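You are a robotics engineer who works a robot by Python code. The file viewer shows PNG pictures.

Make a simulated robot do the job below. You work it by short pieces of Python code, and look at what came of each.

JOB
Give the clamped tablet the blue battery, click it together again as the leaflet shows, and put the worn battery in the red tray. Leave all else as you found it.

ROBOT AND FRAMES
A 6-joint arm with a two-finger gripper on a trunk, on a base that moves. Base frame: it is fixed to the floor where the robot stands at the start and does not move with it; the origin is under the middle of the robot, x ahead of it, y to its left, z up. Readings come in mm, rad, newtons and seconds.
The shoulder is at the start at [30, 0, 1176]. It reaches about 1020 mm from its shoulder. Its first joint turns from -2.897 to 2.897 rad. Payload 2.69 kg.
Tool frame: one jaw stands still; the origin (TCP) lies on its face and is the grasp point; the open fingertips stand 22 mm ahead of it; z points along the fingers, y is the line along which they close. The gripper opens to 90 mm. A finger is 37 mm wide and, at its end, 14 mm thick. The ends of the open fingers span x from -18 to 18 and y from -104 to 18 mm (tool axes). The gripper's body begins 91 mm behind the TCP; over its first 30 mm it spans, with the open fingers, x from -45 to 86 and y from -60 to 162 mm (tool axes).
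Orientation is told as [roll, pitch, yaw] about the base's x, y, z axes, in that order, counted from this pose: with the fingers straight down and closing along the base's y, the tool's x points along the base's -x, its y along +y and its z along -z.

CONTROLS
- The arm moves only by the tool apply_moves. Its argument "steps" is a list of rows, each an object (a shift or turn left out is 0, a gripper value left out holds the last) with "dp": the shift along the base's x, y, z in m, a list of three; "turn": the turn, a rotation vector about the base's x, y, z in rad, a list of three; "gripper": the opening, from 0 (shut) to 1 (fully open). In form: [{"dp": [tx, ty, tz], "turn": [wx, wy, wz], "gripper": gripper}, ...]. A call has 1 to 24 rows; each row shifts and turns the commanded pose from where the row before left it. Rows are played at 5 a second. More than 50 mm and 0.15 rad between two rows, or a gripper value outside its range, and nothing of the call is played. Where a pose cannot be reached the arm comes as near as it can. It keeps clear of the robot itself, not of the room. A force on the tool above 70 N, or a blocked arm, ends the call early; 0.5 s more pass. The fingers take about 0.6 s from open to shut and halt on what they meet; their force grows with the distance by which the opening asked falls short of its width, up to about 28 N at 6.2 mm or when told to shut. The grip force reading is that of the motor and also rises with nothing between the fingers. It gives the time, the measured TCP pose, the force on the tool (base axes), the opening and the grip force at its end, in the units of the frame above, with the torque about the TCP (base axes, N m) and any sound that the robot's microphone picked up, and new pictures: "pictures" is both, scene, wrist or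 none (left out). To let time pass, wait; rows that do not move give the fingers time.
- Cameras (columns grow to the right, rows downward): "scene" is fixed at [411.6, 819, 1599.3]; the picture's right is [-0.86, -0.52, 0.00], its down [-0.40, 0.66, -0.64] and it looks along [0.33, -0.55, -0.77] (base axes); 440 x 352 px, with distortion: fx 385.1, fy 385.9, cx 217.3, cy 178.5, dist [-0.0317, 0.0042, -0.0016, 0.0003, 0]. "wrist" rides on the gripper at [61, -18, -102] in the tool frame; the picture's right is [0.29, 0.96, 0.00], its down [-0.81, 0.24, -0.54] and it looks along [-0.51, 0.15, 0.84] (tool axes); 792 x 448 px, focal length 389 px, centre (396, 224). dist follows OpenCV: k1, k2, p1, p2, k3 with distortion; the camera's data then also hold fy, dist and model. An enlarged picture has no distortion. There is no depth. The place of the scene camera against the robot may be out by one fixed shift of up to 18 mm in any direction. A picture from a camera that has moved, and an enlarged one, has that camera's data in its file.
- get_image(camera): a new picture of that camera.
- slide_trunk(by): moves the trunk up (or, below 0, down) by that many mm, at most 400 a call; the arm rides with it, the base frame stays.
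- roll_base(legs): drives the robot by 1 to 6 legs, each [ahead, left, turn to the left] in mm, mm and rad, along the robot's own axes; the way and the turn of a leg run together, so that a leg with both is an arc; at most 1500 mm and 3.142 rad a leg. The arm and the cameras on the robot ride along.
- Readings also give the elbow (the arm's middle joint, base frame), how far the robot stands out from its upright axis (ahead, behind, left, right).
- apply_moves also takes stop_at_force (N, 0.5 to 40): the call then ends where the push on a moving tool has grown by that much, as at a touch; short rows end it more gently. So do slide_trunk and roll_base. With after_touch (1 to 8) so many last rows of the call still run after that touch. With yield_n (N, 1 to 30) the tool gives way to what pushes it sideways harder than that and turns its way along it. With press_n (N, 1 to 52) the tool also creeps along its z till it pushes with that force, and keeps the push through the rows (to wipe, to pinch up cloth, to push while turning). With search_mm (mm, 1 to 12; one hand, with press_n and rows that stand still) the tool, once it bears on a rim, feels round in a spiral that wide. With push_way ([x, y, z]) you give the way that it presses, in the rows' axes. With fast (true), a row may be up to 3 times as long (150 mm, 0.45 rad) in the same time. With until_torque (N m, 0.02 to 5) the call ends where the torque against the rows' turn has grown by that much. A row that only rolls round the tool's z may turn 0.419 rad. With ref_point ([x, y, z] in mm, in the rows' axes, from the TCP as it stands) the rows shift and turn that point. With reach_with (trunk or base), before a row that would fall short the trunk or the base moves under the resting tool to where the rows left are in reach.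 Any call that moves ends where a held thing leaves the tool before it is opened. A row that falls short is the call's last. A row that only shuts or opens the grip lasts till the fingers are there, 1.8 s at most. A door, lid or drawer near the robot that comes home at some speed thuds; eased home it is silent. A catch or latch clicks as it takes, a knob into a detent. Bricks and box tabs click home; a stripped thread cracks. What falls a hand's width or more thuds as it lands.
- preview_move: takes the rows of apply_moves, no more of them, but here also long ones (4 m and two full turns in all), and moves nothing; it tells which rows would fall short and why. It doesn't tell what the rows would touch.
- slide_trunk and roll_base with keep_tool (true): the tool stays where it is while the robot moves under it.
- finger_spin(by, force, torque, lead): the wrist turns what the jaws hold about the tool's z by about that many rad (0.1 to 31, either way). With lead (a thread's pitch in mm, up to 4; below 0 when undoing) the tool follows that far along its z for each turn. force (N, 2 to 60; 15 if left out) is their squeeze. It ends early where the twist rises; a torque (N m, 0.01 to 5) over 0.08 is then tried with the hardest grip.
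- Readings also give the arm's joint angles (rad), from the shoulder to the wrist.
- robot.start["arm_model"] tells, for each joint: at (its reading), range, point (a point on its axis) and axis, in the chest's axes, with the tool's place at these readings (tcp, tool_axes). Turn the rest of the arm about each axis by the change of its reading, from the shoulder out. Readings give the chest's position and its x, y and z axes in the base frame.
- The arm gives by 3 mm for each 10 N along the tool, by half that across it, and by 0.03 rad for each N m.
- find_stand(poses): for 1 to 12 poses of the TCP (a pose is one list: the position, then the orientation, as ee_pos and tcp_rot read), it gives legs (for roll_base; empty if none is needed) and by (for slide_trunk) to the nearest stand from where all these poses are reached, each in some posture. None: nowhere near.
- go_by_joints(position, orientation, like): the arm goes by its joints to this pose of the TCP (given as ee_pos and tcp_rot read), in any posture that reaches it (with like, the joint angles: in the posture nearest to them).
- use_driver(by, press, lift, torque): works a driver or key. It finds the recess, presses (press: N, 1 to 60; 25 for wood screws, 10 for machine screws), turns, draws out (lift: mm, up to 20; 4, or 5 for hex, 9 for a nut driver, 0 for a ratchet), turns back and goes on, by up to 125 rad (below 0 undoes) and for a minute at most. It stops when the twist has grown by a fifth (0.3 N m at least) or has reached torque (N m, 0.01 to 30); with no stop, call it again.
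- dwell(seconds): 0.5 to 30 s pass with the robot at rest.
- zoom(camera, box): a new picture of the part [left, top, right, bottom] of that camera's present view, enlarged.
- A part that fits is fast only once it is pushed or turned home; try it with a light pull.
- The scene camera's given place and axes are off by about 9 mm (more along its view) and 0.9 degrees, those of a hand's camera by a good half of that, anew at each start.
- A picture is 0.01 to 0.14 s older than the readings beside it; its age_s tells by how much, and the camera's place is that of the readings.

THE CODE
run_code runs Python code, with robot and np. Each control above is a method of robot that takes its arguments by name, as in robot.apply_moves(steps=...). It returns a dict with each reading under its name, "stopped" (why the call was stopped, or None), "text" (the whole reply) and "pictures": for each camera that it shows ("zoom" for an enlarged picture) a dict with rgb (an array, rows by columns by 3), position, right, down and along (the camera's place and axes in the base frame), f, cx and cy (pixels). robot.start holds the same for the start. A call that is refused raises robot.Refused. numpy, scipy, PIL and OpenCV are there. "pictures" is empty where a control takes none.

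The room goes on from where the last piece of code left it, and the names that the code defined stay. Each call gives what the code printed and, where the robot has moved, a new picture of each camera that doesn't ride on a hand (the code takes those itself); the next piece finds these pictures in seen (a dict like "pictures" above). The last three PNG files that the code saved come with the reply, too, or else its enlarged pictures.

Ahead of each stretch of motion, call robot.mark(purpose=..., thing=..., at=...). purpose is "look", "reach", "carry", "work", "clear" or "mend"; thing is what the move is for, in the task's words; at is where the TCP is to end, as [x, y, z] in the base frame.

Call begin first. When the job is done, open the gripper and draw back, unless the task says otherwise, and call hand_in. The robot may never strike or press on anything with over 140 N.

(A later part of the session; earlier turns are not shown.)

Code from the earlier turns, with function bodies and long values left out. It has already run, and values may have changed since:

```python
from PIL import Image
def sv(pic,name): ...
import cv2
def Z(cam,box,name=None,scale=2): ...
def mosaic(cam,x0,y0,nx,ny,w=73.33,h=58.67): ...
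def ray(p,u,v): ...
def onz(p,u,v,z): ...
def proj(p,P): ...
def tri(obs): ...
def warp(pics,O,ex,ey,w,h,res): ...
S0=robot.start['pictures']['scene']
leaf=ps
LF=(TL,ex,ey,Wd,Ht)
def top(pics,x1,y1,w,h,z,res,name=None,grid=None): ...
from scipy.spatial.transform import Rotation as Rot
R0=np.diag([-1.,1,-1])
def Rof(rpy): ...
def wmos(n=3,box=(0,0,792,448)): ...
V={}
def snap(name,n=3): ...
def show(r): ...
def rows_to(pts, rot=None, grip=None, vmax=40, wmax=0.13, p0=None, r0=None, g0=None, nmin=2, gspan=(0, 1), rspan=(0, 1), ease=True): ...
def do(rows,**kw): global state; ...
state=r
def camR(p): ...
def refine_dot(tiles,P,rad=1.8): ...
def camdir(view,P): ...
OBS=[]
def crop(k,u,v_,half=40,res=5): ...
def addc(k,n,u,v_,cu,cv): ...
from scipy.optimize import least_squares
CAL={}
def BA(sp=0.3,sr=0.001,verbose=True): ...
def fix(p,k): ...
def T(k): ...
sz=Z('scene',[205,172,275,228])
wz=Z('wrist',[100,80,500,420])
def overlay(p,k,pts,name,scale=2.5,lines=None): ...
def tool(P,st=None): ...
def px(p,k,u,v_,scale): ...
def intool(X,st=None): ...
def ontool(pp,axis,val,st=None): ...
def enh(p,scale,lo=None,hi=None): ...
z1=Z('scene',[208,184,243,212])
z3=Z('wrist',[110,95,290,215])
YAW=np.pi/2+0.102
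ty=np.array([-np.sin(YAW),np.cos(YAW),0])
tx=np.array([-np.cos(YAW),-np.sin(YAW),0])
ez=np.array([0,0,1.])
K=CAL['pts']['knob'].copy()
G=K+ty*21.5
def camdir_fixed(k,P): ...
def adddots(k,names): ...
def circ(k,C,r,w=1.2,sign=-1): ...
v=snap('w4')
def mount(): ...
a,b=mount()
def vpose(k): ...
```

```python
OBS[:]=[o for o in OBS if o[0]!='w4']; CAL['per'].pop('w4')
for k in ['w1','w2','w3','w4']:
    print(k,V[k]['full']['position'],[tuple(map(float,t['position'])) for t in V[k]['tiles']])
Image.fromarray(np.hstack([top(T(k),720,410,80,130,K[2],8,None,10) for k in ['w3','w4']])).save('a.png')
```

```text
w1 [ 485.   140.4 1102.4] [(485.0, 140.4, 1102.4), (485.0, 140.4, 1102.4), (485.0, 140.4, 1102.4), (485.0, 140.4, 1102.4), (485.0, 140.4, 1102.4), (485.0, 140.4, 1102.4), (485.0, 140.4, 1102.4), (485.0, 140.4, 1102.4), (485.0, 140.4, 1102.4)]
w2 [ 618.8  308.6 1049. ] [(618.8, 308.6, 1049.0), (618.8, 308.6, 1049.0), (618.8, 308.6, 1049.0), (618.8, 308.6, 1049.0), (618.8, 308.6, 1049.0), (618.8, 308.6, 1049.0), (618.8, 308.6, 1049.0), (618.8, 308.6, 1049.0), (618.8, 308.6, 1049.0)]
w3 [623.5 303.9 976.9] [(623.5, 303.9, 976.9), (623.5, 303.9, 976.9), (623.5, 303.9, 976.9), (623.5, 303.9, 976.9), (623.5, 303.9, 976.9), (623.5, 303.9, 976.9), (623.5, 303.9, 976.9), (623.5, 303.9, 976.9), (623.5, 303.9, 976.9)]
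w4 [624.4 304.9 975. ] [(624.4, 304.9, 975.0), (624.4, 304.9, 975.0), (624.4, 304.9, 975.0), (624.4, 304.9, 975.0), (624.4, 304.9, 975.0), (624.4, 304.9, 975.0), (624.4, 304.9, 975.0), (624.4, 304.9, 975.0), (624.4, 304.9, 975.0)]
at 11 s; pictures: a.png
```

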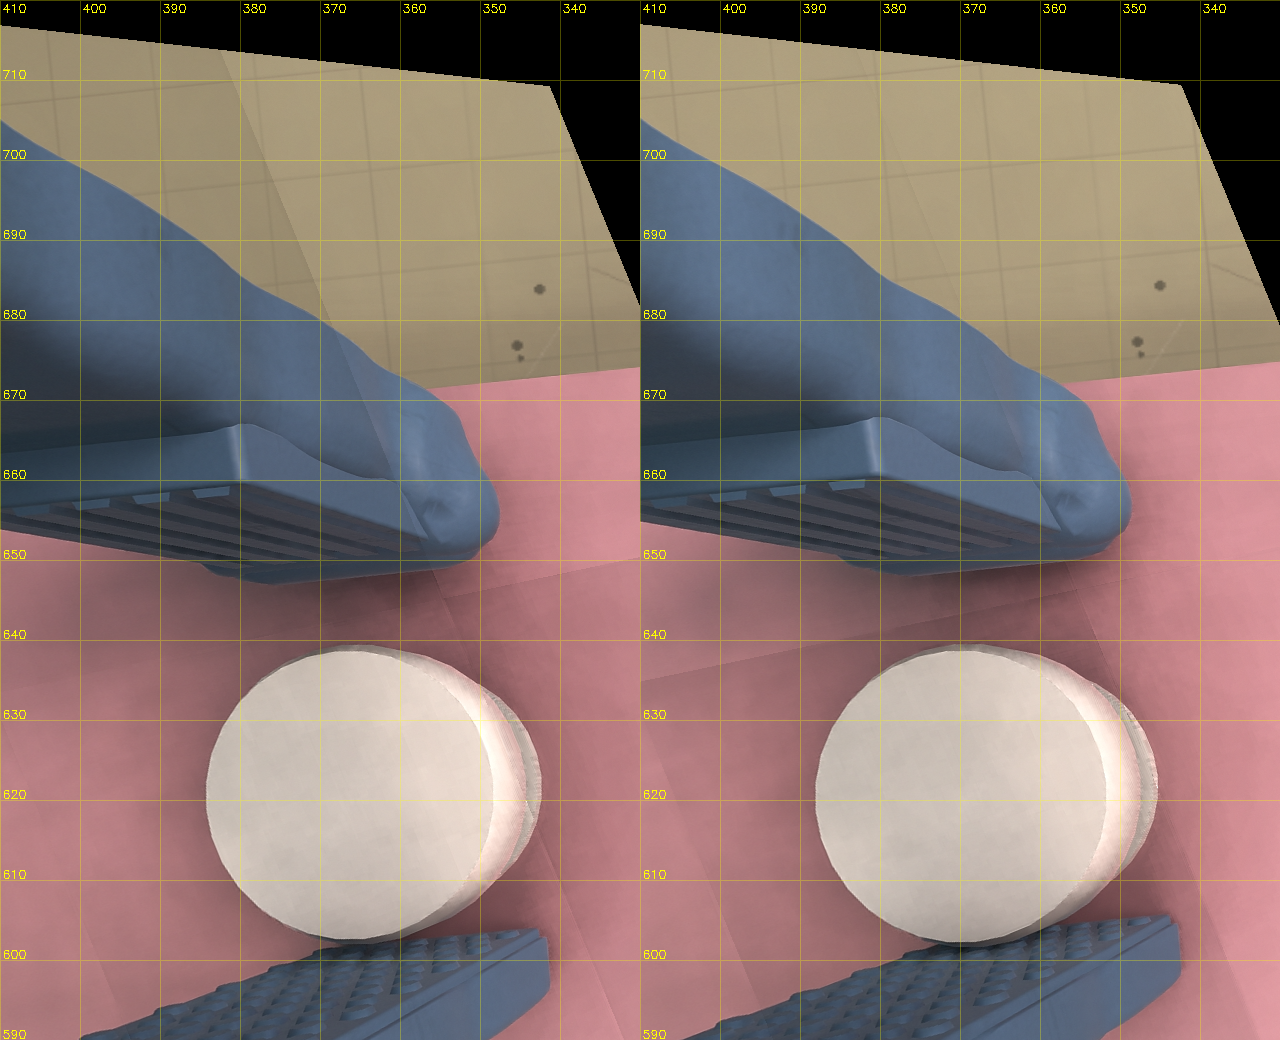

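```python
for n,P in [('knob',[620.56,369.9]),('d3',[684.3,345.0]),('d4',[677.25,347.8])]: OBS.append(('w4',n,camdir_fixed('w4',P+[K[2]])))
def prior(k):
    a,b=mount();t=a.mean(0);M=Rot.from_rotvec(b.mean(0)).as_matrix();v=V[k];p=v['full'];R=Rof(v['rot']);C=camR(p)
    return 0.5*np.r_[C.T@(v['pos']+R@t-p['position']),Rot.from_matrix(C.T@R@M).as_rotvec()*1000]
def BA(sp=0.4,sr=0.001,verbose=True,showpts=True):
    names=sorted({n for _,n,_ in OBS}); views=sorted({k for k,_,_ in OBS if k[0]=='w'},key=lambda s:int(s[1:]))
    X0=[]
    for n in names:
        k,_,d=[o for o in OBS if o[1]==n][0]; p=V[k]['full']; dd=camR(p)@d; z=814 if n[0]=='d' else 840
        X0.append(CAL.get('pts',{}).get(n,p['position']+dd*(z-p['position'][2])/dd[2]))
    ni=np.array([names.index(o[1]) for o in OBS]); isd=np.array([n[0]=='d' for n in names]); D=np.array([o[2] for o in OBS])
    allv=sorted({k for k,_,_ in OBS}); vi=np.array([allv.index(o[0]) for o in OBS])
    nv=len(views); PM=np.array([prior(k) for k in views]);X0=np.array(X0)
    C0=np.array([V[k]['full']['position'] for k in allv]);RR0=np.array([camR(V[k]['full']) for k in allv])
    def res(x,raw=False):
        X=x[13+6*nv:].reshape(-1,3)
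        E=np.array([x[0:6]+x[13+6*views.index(k):19+6*views.index(k)] if k[0]=='w' else x[6:12] for k in allv])
        C=(C0+np.einsum('nij,nj->ni',RR0,E[:,:3]))[vi];Rr=(RR0@Rot.from_rotvec(E[:,3:]/1000).as_matrix())[vi]
        q=np.einsum('nji,nj->ni',Rr,X[ni]-C); e=(q[:,:2]/q[:,2:]-D[:,:2])*q[:,2:]
        if raw: return e
        return np.r_[e.ravel()/0.12,(X[isd,2]-x[12])/0.03,(X[:,2]-X0[:,2])/200,x[0:3]/4,x[3:6]/8,x[6:9]/14,x[9:12]/15,(x[12]-814.3)/0.5,((x[13:13+6*nv].reshape(-1,6)-PM)/np.r_[[sp]*3,[sr*1000]*3]).ravel()]
    x0=np.r_[CAL['w'],CAL['s'],CAL['zm'],PM.ravel(),np.ravel(X0)]
    s=least_squares(res,x0); s=least_squares(res,s.x,loss='soft_l1',f_scale=2,max_nfev=20)
    x=s.x; sd=np.sqrt(np.diag(np.linalg.pinv(s.jac.T@s.jac)))
    CAL.update(w=x[:6],s=x[6:12],zm=x[12],per={k:x[13+6*i:19+6*i] for i,k in enumerate(views)},pts=dict(zip(names,x[13+6*nv:].reshape(-1,3))))
    if verbose:
        print('wrist',x[:6],sd[:6]);print('scene',x[6:12]);print('zmat',x[12])
        for i,k in list(enumerate(views))[-5:]: print(k,CAL['per'][k]-PM[i])
        e=res(x,True); print('rms',np.sqrt((e**2).mean()),[(o[0],o[1],np.round(ee,2)) for o,ee in zip(OBS,e) if np.linalg.norm(ee)>0.35])
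        if showpts: print({n:list(map(float,np.round(CAL['pts'][n],2))) for n in names if n[0]!='d'})
def fix(p,k):
    if k[0]=='w':
        if k not in CAL['per']: CAL['per'][k]=prior(k)
        e=CAL['w']+CAL['per'][k]
    else: e=CAL['s']
    R=camR(p);R2=R@Rot.from_rotvec(e[3:]/1000).as_matrix(); q=dict(p)
    q.update(position=p['position']+R@e[:3],right=R2[:,0],down=R2[:,1],along=R2[:,2]); return q
BA()
for k in ['w2','w3','w4']: print(k,vpose(k)['ee_pos'],vpose(k)['tcp_rot']*1000,V[k]['pos'],V[k]['rot']*1000,intool(CAL['pts']['knob'],vpose(k)))
X,e=tri([px(sz,'s',824,910,3),px(wz,'w2',1025,420,2)]); print(intool(X,vpose('w2')),e, ontool(px(wz,'w2',1096,225,2),2,18.5,vpose('w2')))
sv(V['w4']['full'],'a.png')
```

```text
wrist [-2.55 -2.73 -0.78 -3.3  -0.43  0.1 ] [0.62 0.66 0.81 0.97 1.59 2.35]
scene [ 8.13 -5.66 -0.99 14.92 -5.88  9.04]
zmat 814.3048570456209
w0 [ 0.18  0.17  0.15 -0.12 -0.14  0.27]
w1 [-0.17  0.09 -0.88 -0.45  0.17  0.17]
w2 [-0.49  0.52  0.61  0.07 -0.06  0.25]
w3 [ 0.33 -0.04  0.35 -0.2   0.48 -0.2 ]
w4 [ 0.09 -1.28 -0.42  0.67 -0.45 -0.5 ]
rms 0.06123564664124822 []
{'c1': [637.39, 488.46, 838.75], 'c2': [577.46, 482.61, 838.58], 'gL': [608.25, 477.08, 845.59], 'gR': [631.24, 256.71, 845.49], 'knob': [619.8, 366.81, 871.94]}
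w2 [594.52 369.23 947.17] [   1.79   -1.46 1670.75] [594.4 368.6 947.4] [   2.   -2. 1671.] [  5.04 -25.05  75.18]
w3 [598.2  363.45 875.33] [   4.83    0.32 1670.7 ] [598.4 363.7 876. ] [   5.    0. 1671.] [ -1.19 -21.84   3.28]
w4 [599.61 362.25 872.94] [   4.08    0.27 1670.68] [598.6 362.8 873.2] [   5.    0. 1671.] [ -2.53 -20.55   0.92]
[-16.92   0.51  18.59] [0.61, 0.61] [14.26  0.15 18.5 ]
at 11 s; pictures: a.png
```

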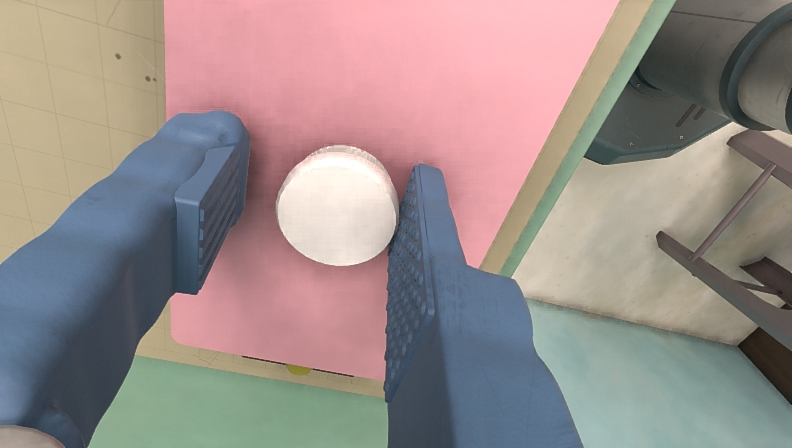

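```python
def row(d=(0,0,0),turn=(0,0,0),g=None):
    o={'dp':[float(x)/1000 for x in d],'turn':[float(x) for x in turn]}
    if g is not None:o['gripper']=float(g)/90
    return o
r=do([row(-ty*1.5-tx*1.5+ez*0.7,(-0.004,0,0.002),42),row(g=0),row(),row()])
v=snap('w5'); sv(v['full'],'a.png')
Z('scene',[215,200,265,240],'b.png',2.5);
```

```text
{'stopped': None, 'time_s': 12.2, 'ee_pos': [599.4, 363.6, 873.8], 'tcp_rot': [0.007, 0.007, 1.674], 'wrist_force': [-1.9, -3.2, 1.7], 'moment': [-0.06, 0.09, 0.03], 'width': 36.4, 'grasp_force': 28.1}
  > mean force: [-1.84, -2.35, 1.39]
  > joints allow a turn about the tool's z of: [4.363, -1.571]
at 12 s; pictures: scene, a.png, b.png
```

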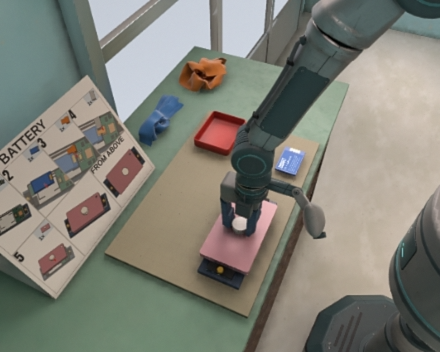

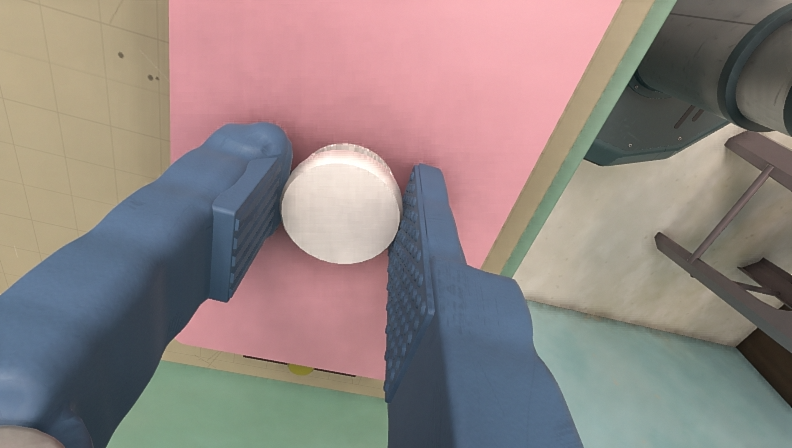

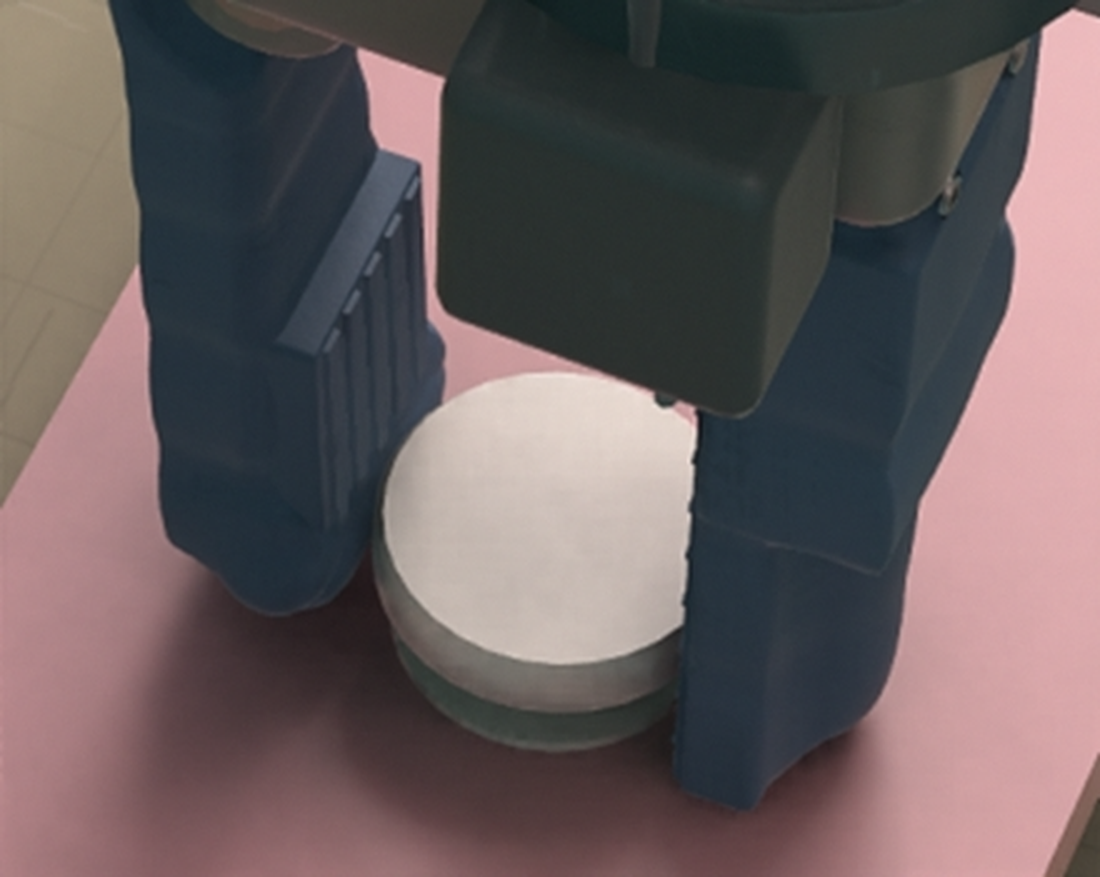

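```python
COVER_GRIP=dict(ee_pos=state['ee_pos'],tcp_rot=state['tcp_rot'])
robot.mark(purpose='work',thing='tablet cover',at=[599.4,363.6,892])
r=do([row(ez*1.5+[-0.2,-0.3,0])]+[row(ez*1.5)]*11,stop_at_force=40)
v=snap('w6'); sv(v['full'],'a.png')
Z('scene',[185,185,295,295],'b.png',2.5);
```

```text
{'stopped': None, 'time_s': 15.2, 'ee_pos': [601.3, 364.4, 891.4], 'tcp_rot': [0.0, 0.003, 1.672], 'wrist_force': [-0.6, 0.1, -0.2], 'moment': [-0.01, 0.05, 0.01], 'width': 36.4, 'grasp_force': 28.0}
  > joints allow a turn about the tool's z of: [4.363, -1.571]
  > heard: pop
at 15 s; pictures: scene, a.png, b.png
```

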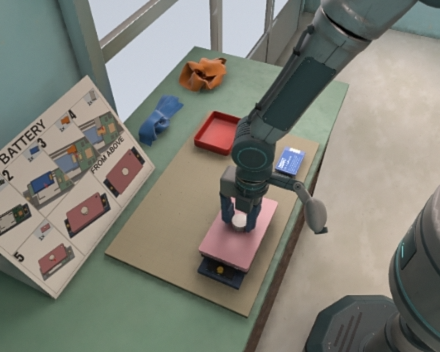

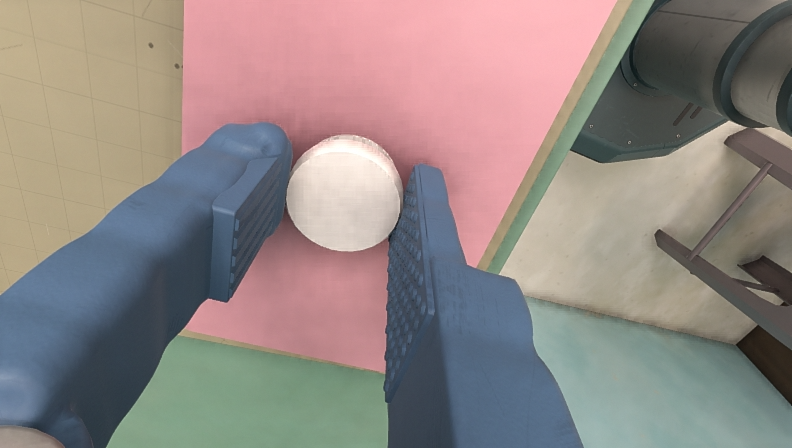

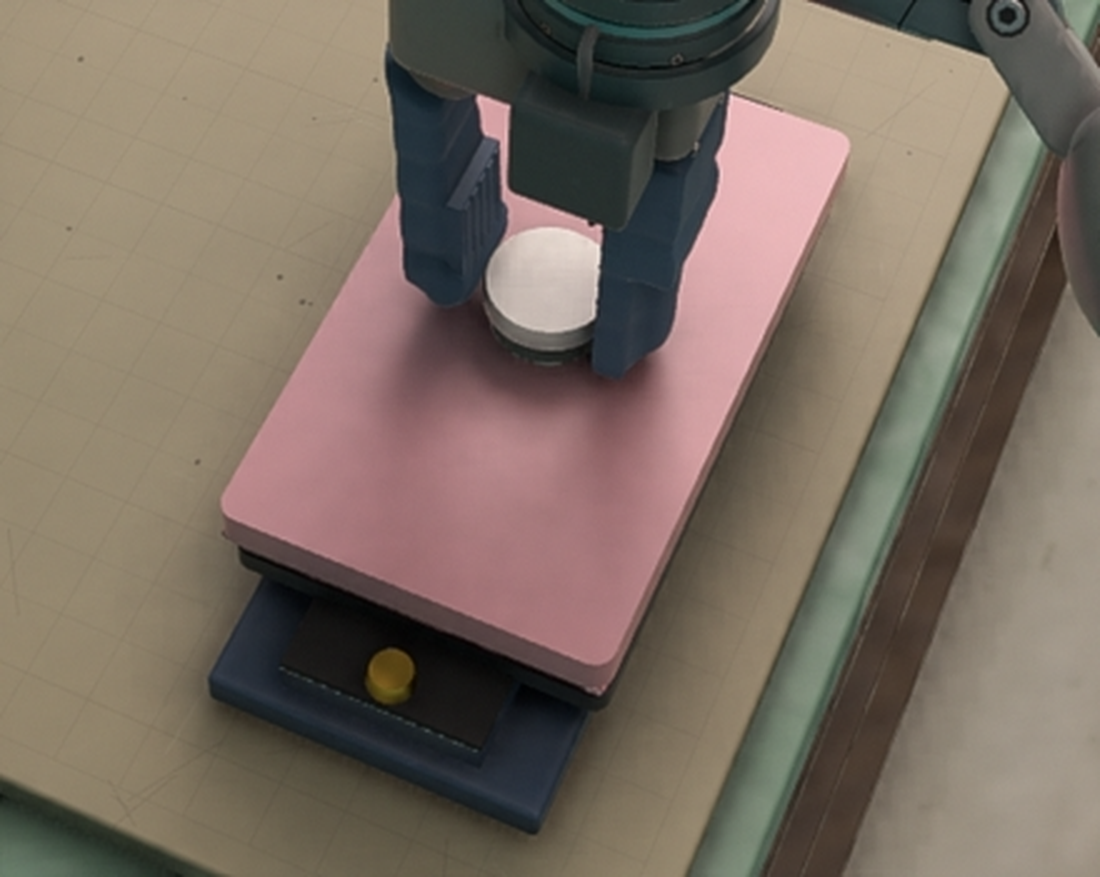

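```python
p0=np.array(state['ee_pos']); PC=p0-ty*160; PC[2]=864
robot.mark(purpose='carry',thing='tablet cover',at=[PC[0],PC[1],852])
r=do(rows_to([p0+ez*22,PC+ez*48,PC],vmax=28))
r=do([row(-ez*2)]*10,stop_at_force=2.5)
v=snap('w7'); sv(v['full'],'a.png')
Z('scene',[135,160,295,295],'b.png',2.5);
```

```text
{'stopped': None, 'time_s': 17.6, 'ee_pos': [761.0, 380.5, 862.9], 'tcp_rot': [0.0, 0.003, 1.672], 'wrist_force': [0.1, -0.2, -1.9], 'moment': [-0.02, 0.0, 0.02], 'width': 36.4, 'grasp_force': 27.6}
  > joints allow a turn about the tool's z of: [4.363, -1.571]
{'stopped': "stopped in row 7: the force on the tool changed by as much as was asked; the commanded pose now lies on the row's line, as far along as the tool got", 'time_s': 19.6, 'ee_pos': [759.2, 380.7, 854.2], 'tcp_rot': [0.0, 0.003, 1.672], 'wrist_force': [-0.1, -0.1, -1.1], 'moment': [0.03, -0.03, 0.0], 'width': 36.4, 'grasp_force': 27.9}
  > joints allow a turn about the tool's z of: [4.363, -1.571]
  > stopped in row 7: the force on the tool changed by as much as was asked; the commanded pose now lies on the row's line, as far along as the tool got
at 20 s; pictures: scene, a.png, b.png
```

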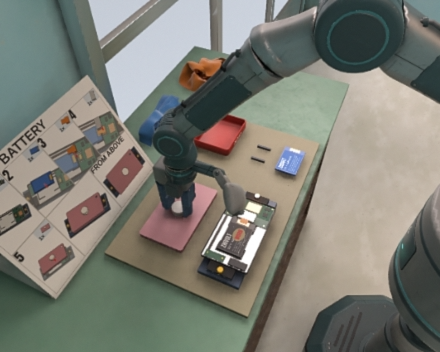

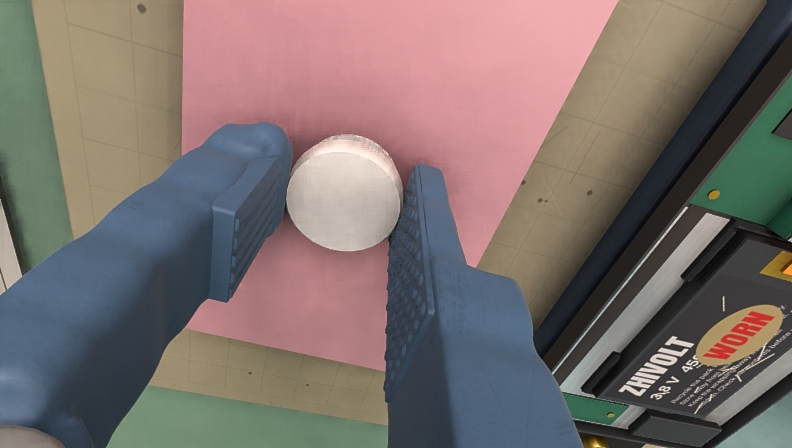

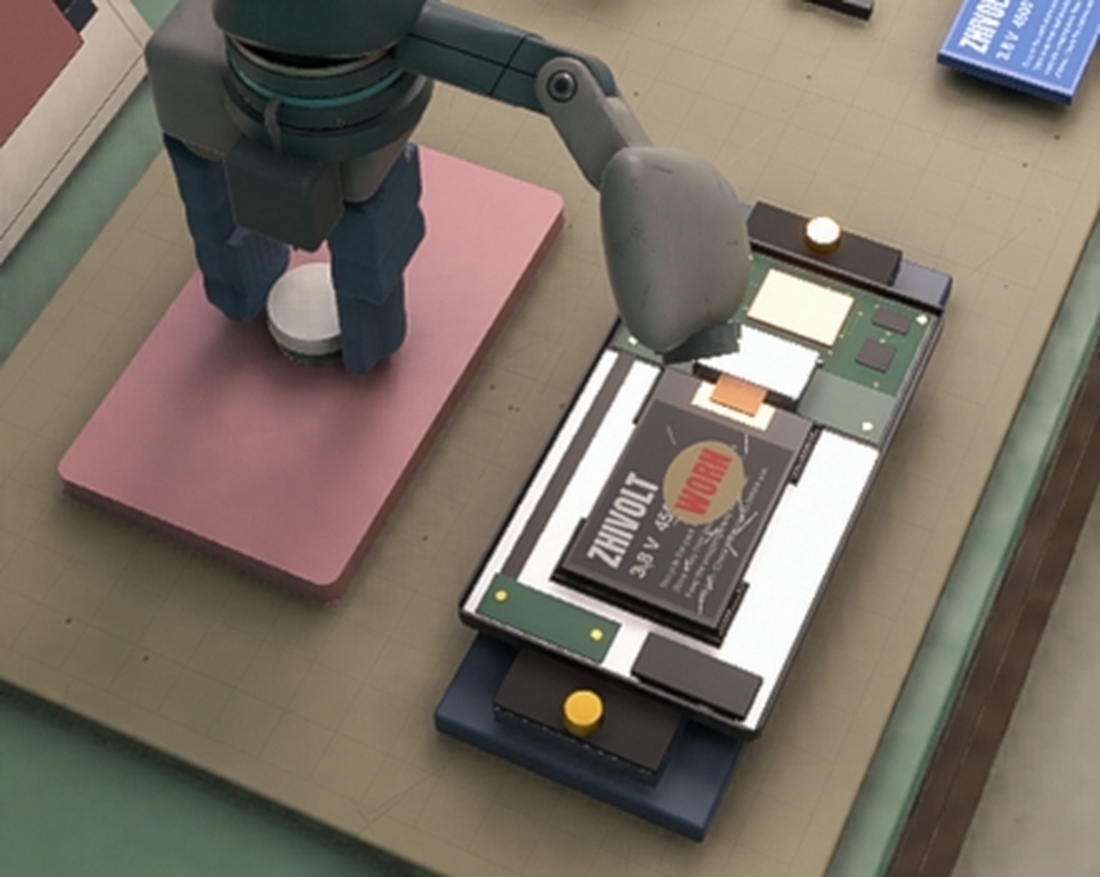

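```python
V['s1']=dict(full=S0,tiles=mosaic('scene',190,185,2,3,w=48,h=38))
r=do([row(-ez*0.9),row(-ez*0.9),row()])
COVER_PARK=dict(ee_pos=state['ee_pos'],tcp_rot=state['tcp_rot'])
top(T('s1'),700,490,250,160,845,5,'a.png',20);
```

```text
{'stopped': None, 'time_s': 20.2, 'ee_pos': [760.6, 379.7, 854.0], 'tcp_rot': [-0.008, 0.004, 1.673], 'wrist_force': [-0.5, 1.2, 3.7], 'moment': [0.02, -0.19, 0.01], 'width': 36.4, 'grasp_force': 27.9}
  > joints allow a turn about the tool's z of: [4.363, -1.571]
at 20 s; pictures: scene, a.png
```

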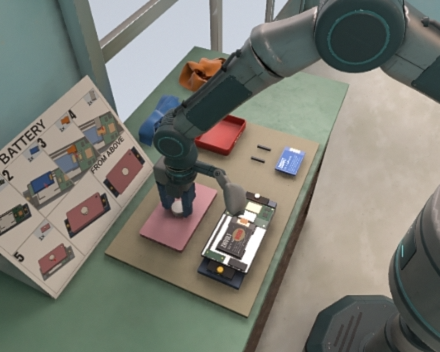

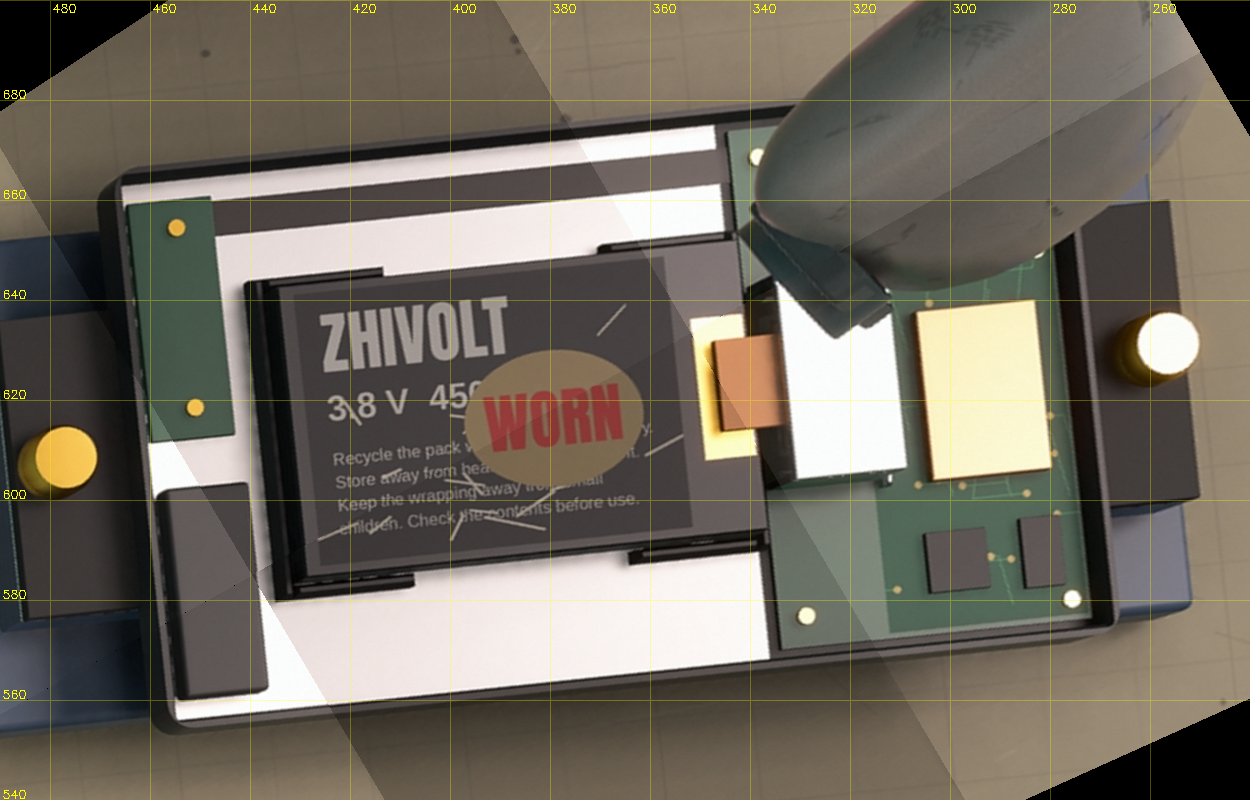

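```python
p0=np.array(state['ee_pos'])
robot.mark(purpose='clear',thing='tablet cover',at=list(p0+ty*2+ez*30))
H=np.array([598.5,320,910.])
r=do([row(g=44),row(ty*1.5+ez*1.0,g=50)])
robot.mark(purpose='reach',thing='metal shield',at=list(H))
p0=np.array(state['ee_pos'])
r=do(rows_to([p0+ty*2+ez*52,H],rot=[0,0,YAW],vmax=32))
v=snap('w8',4); sv(v['full'],'a.png')
V['s2']=dict(full=S0,tiles=mosaic('scene',190,185,2,3,w=48,h=38))
top(T('s2'),700,490,250,160,845,5,'b.png',20);top(T('w8'),700,490,250,160,845,5,'c.png',20);
```

```text
{'stopped': None, 'time_s': 21.3, 'ee_pos': [757.5, 379.7, 852.9], 'tcp_rot': [0.003, 0.009, 1.672], 'wrist_force': [-0.7, -0.1, 0.2], 'moment': [0.03, -0.01, 0.0], 'width': 50.5, 'grasp_force': 0.1}
  > joints allow a turn about the tool's z of: [4.363, -1.571]
{'stopped': None, 'time_s': 23.6, 'ee_pos': [601.9, 318.6, 909.7], 'tcp_rot': [-0.004, 0.0, 1.674], 'wrist_force': [-0.2, -0.2, 0.8], 'moment': [-0.04, 0.01, 0.02], 'width': 50.5, 'grasp_force': 0.1}
  > joints allow a turn about the tool's z of: [4.363, -1.571]
at 24 s; pictures: scene, a.png, b.png, c.png
```

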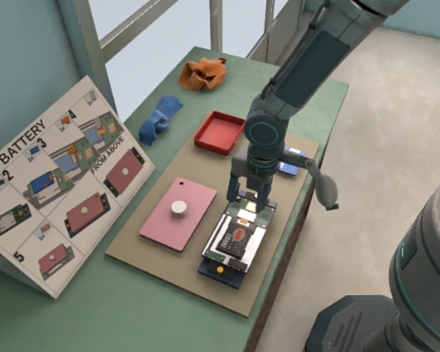

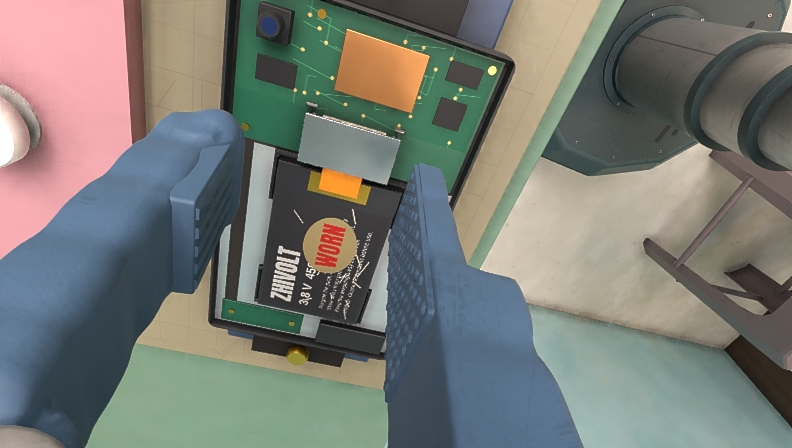

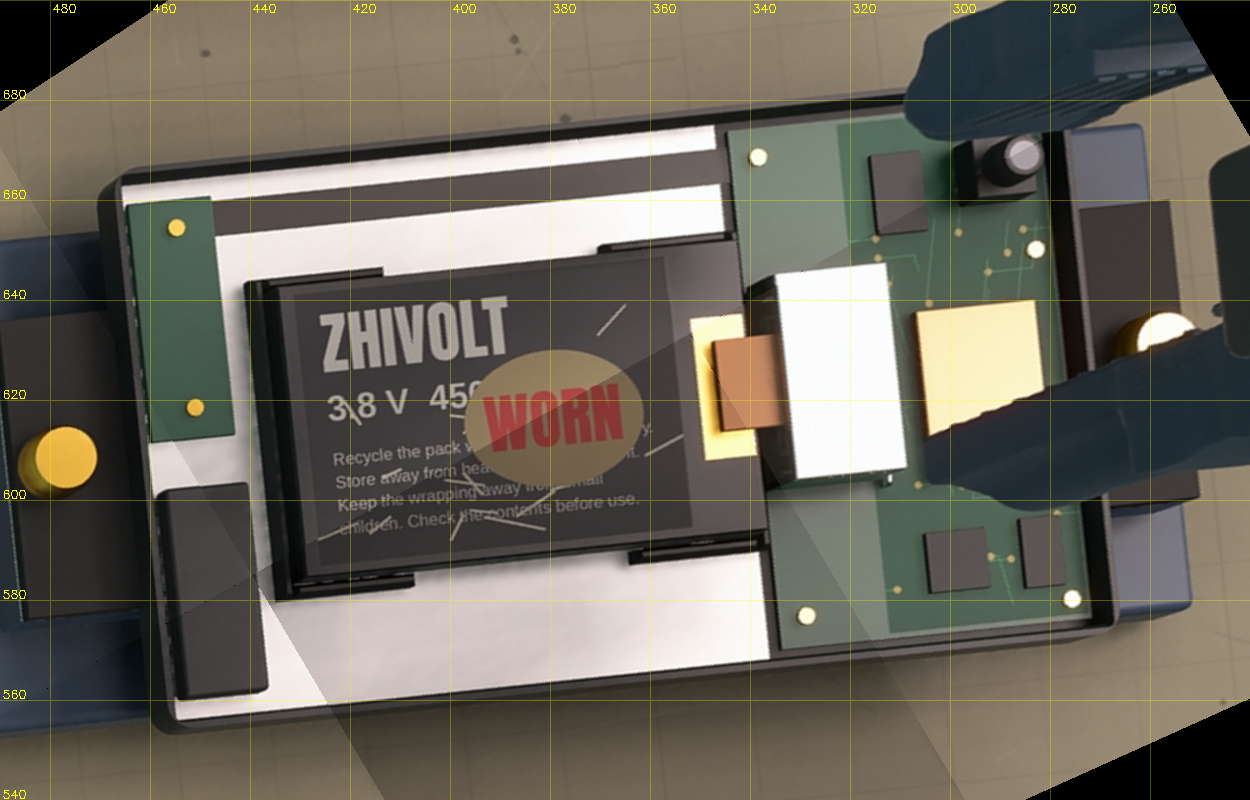

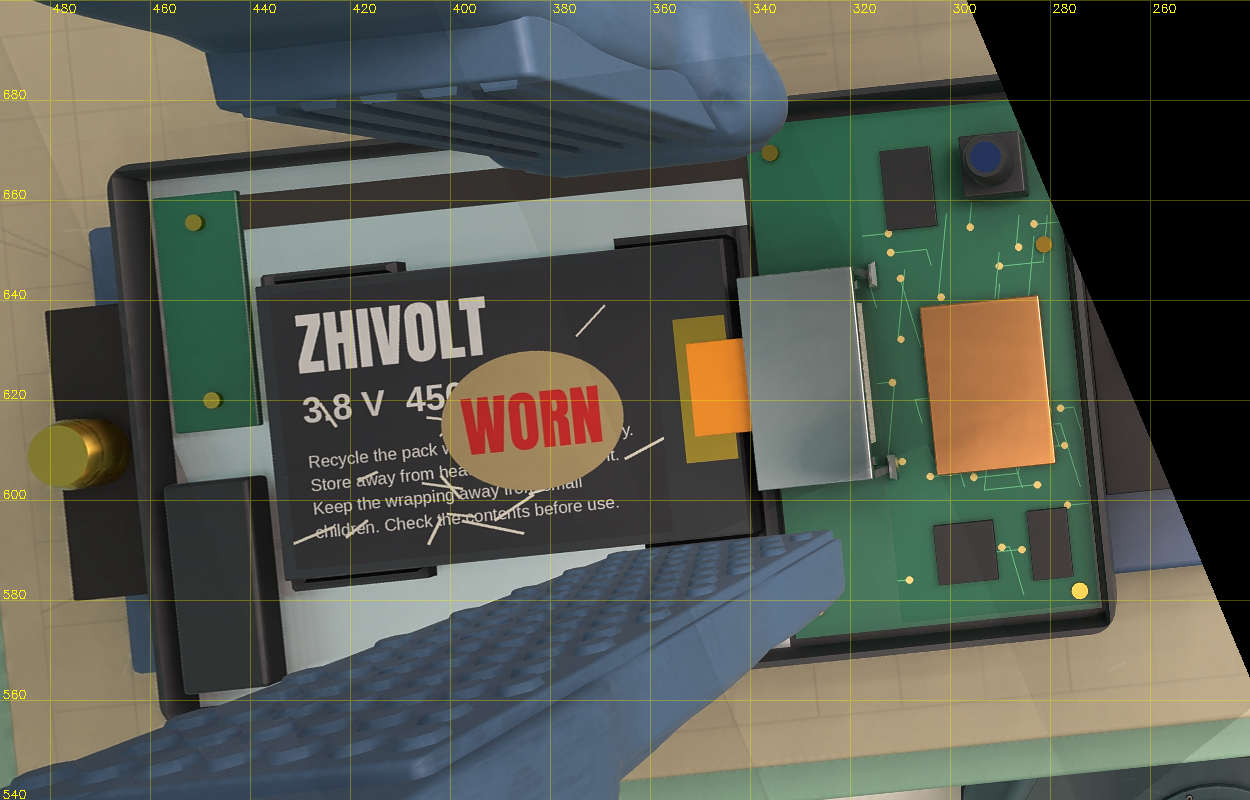

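```python
def refine_blob(tiles,P,rad=1.5,ch=(1,0,0),it=4):
    P=np.array(P,float);h=rad*1.5;res=12
    for _ in range(it):
        im=top(tiles,P[0]+h,P[1]+h,2*h+0.1,2*h+0.1,P[2],res).astype(float)@np.array(ch)
        yy,xx=np.mgrid[:im.shape[0],:im.shape[1]]; rr=np.hypot(xx-h*res,yy-h*res); m=rr<rad*res
        d=im-np.median(im[~m]); mx=d[m].max(); d=np.clip((d-0.35*mx)/(0.3*mx),0,1)*m
        P[0]-=((d*yy).sum()/d.sum()-h*res)/res; P[1]-=((d*xx).sum()/d.sum()-h*res)/res
    return P
pairs=dict(p1=((177,228),(193,222)),p2=((195,407),(211,400)),p3=((758,157),(770,153)),p4=((1036,249),(1044,244)),p5=((1072,599),(1080,591)),
v1=((876,239),(888,233)),v2=((878,258),(890,252)),v3=((958,232),(970,227)),v4=((988,272),(999,266)),v5=((1007,253),(1018,247)),v8=((897,590),(909,580)),v9=((1011,559),(1022,549)),
gL=((66,457),(59,455)),xs1=((775,274),(737,279)),xs2=((887,263),(851,267)),xs3=((907,468),(872,478)),xs4=((795.5,479),(759,490)),
xb1=((690,319),(672,320)),xb2=((705,460),(687,463)),xp1=((715,341),(686,344)),xp2=((724,431),(695,436)),k1=((917,312),(921,308)),k2=((1035,300),(1038,296)),
xb3=((626,304),(605,305)),xb4=((318,540),(294,544)),xb5=((545,529),(524,533)),f1=((720,184),(742,179)))
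for n,pp in pairs.items():
    for k,(u,v_) in zip(['s2','w8'],pp):
        P=np.array([700-v_/5,490-u/5,845])
        if n[0]=='p':P=refine_blob(T(k),P,2.6)
        if n[0]=='v':P=refine_blob(T(k),P,1.4)
        OBS.append((k,n,camdir_fixed(k,P)))
BA()
top(T('w7'),720,490,250,160,842,5,'a.png',20);
```

```text
wrist [-2.27 -2.81 -0.69 -3.54  0.09 -0.21] [0.58 0.63 0.77 0.93 1.54 2.29]
scene [ 8.45 -5.54 -1.04 14.93 -6.32  8.72]
zmat 814.3084516909246
w1 [-0.15  0.06 -0.9  -0.42  0.18  0.29]
w2 [-0.57  0.46  0.6   0.09 -0.17  0.36]
w3 [ 0.25 -0.08  0.32 -0.15  0.4  -0.18]
w4 [ 0.01 -1.33 -0.46  0.69 -0.53 -0.49]
w8 [ 0.2   0.08  0.06 -0.11  0.27 -0.34]
rms 0.10216312392240155 [('s2', 'v2', array([-0.68, -0.09])), ('w8', 'v2', array([1.16, 0.02]))]
{'c1': [637.33, 488.59, 838.75], 'c2': [577.4, 482.7, 838.57], 'f1': [664.5, 343.59, 840.84], 'gL': [608.25, 477.19, 845.61], 'gR': [631.28, 256.85, 845.5], 'k1': [637.9, 306.01, 843.93], 'k2': [640.31, 282.46, 844.03], 'knob': [619.78, 366.93, 871.94], 'p1': [655.2, 453.81, 842.82], 'p2': [619.17, 450.07, 842.85], 'p3': [669.44, 337.11, 842.77], 'p4': [650.92, 281.54, 842.89], 'p5': [580.81, 274.21, 842.87], 'v1': [653.17, 313.26, 842.15], 'v2': [648.3, 312.51, 841.63], 'v3': [654.51, 296.63, 842.17], 'v4': [646.61, 290.64, 842.19], 'v5': [650.47, 286.76, 842.18], 'v8': [582.79, 308.89, 842.22], 'v9': [588.99, 286.04, 842.18], 'xb1': [635.29, 353.84, 847.82], 'xb2': [607.2, 350.85, 847.86], 'xb3': [638.19, 366.78, 848.15], 'xb4': [591.21, 427.98, 847.93], 'xb5': [593.42, 382.78, 847.96], 'xp1': [630.47, 350.0, 849.68], 'xp2': [612.58, 348.23, 849.69], 'xs1': [643.07, 339.22, 851.52], 'xs2': [645.28, 317.2, 851.79], 'xs3': [604.74, 313.16, 851.64], 'xs4': [602.5, 335.03, 851.36]}
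at 24 s; pictures: a.png
```

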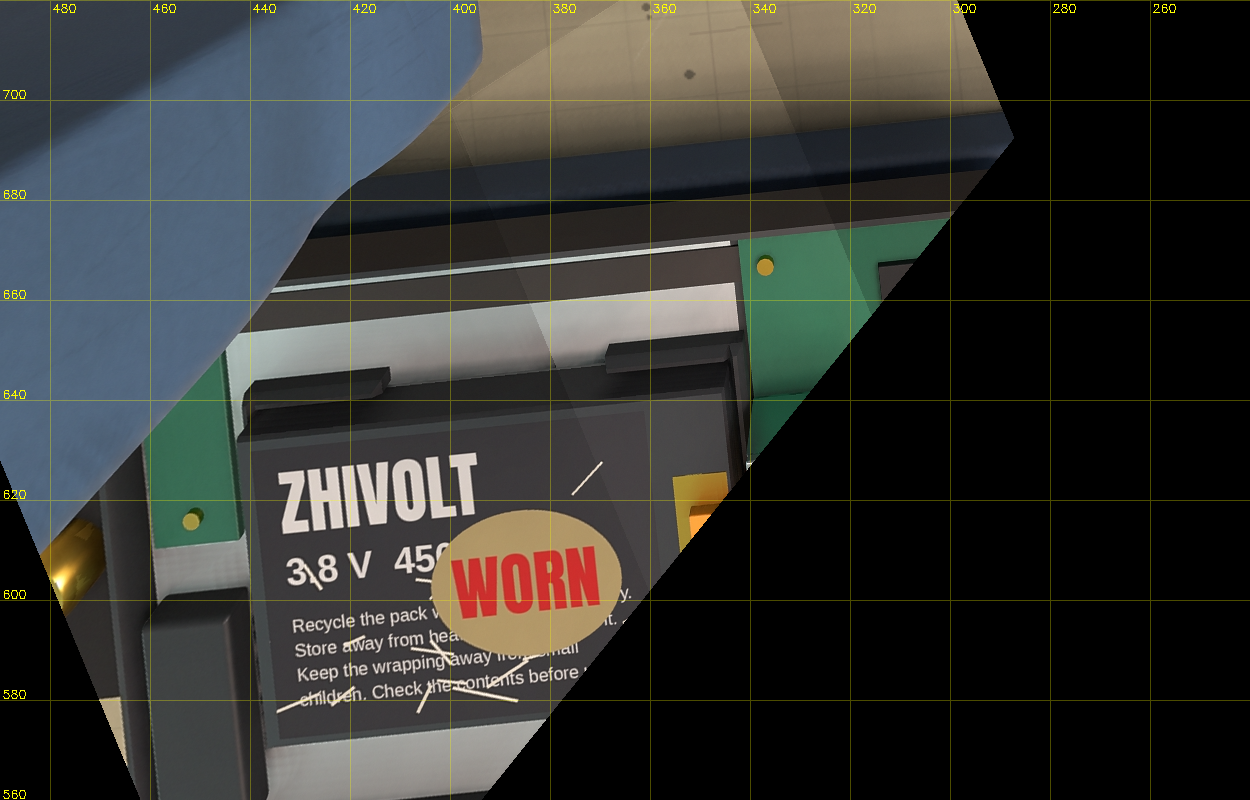

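```python
OBS[:]=[o for o in OBS if o[1]!='v2']
for n,(u,v_) in dict(p3=(765,267),p2=(191,521),xb3=(602,462),xb4=(277,712),xb5=(517,701),xb1=(673,477),f1=(734,283)).items():
    OBS.append(('w7',n,camdir_fixed('w7',[720-v_/5,490-u/5,842])))
BA(showpts=False); print({n:CAL['pts'][n] for n in ['f1','xb3','xs1','xs3','v1']})
st=vpose('w2')
rays=[]
for u,v_ in [(700,78),(760,72),(820,80),(870,97),(910,125),(940,160),(960,200),(968,260),(962,350)]:
    o,d=ray(*px(z3,'w2',u,v_,2)); rays.append((intool(o,st),d@Rof(st['tcp_rot'])))
for u,v_ in [(265,580),(285,604),(305,615),(330,620),(355,616),(375,607),(395,583)]:
    o,d=ray(*px(z1,'s',u,v_,2)); rays.append((intool(o,st),d@Rof(st['tcp_rot'])))
for a,b in [((528,378),(1008,320)),((414,578),(975,805)),((385,607),(942,888))]:
    X,e=tri([px(z1,'s',*a,2),px(z3,'w2',*b,2)]); print(intool(X,st),e)
def sdfres(x):
    cy,cz,r,L,rho=x;out=[];c=np.array([-1.0,cy,cz])
    for o,d in rays:
        t=(c-o)@d+np.linspace(-40,40,801);P=o+t[:,None]*d-c
        q=np.stack([np.hypot(P[:,1],P[:,2])-r+rho,np.abs(P[:,0])-L+rho],1)
        out.append((np.minimum(q.max(1),0)+np.linalg.norm(np.maximum(q,0),axis=1)-rho).min())
    return np.array(out)
s=least_squares(sdfres,[-64,8,7,17,3]);print(s.x,s.fun)
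for L in (16,17,18.3):
    s=least_squares(lambda x:sdfres([x[0],x[1],x[2],L,x[3]]),[-64,8,7,3]);print(L,s.x,np.std(s.fun))
Z('wrist',[280,80,430,200],'a.png',2)
TL,ex,ey,Wd,Ht=LF
Image.fromarray(warp(leaf,TL+ex*205+ey*25,ex,ey,200,135,8)).save('b.png')
```

```text
wrist [-1.79 -3.12 -0.05 -3.26 -0.24  0.04] [0.53 0.59 0.67 0.9  1.31 1.86]
scene [ 8.75 -4.98  1.78 15.3  -5.75  9.04]
zmat 814.323704052056
w2 [-0.47  0.42  0.49  0.02 -0.1   0.56]
w3 [ 0.32 -0.04  0.17 -0.07  0.34 -0.09]
w4 [ 0.08 -1.28 -0.62  0.78 -0.55 -0.39]
w7 [-0.27 -0.23  0.48 -0.08 -0.22 -0.74]
w8 [ 0.27  0.29 -0.05 -0.09  0.34 -0.27]
rms 0.05278206279697589 []
{'f1': array([663.77, 343.19, 841.07]), 'xb3': array([637.69, 366.44, 848.03]), 'xs1': array([642.49, 338.88, 851.52]), 'xs3': array([604.28, 312.93, 851.64]), 'v1': array([652.54, 313.  , 842.2 ])}
[ 10.64 -56.32   9.06] [0.02, 0.02]
[-12.54 -56.55   9.76] [0.09, 0.09]
[-16.78 -57.39   9.1 ] [0.02, 0.02]
[-63.5    6.35   6.2   19.55   5.41] [ 0.05 -0.03 -0.03  0.03 -0.01 -0.06 -0.08 -0.07 -0.08 -0.05  0.02  0.02  0.01 -0.01  0.13  0.15]
16 [-65.02   7.54   7.13  -2.05] 0.3850616041701386
17 [-64.5    8.57   6.31   2.67] 0.36105562245416234
18.3 [-63.97   7.4    6.26   4.04] 0.18360342245118424
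at 24 s; pictures: a.png, b.png
```

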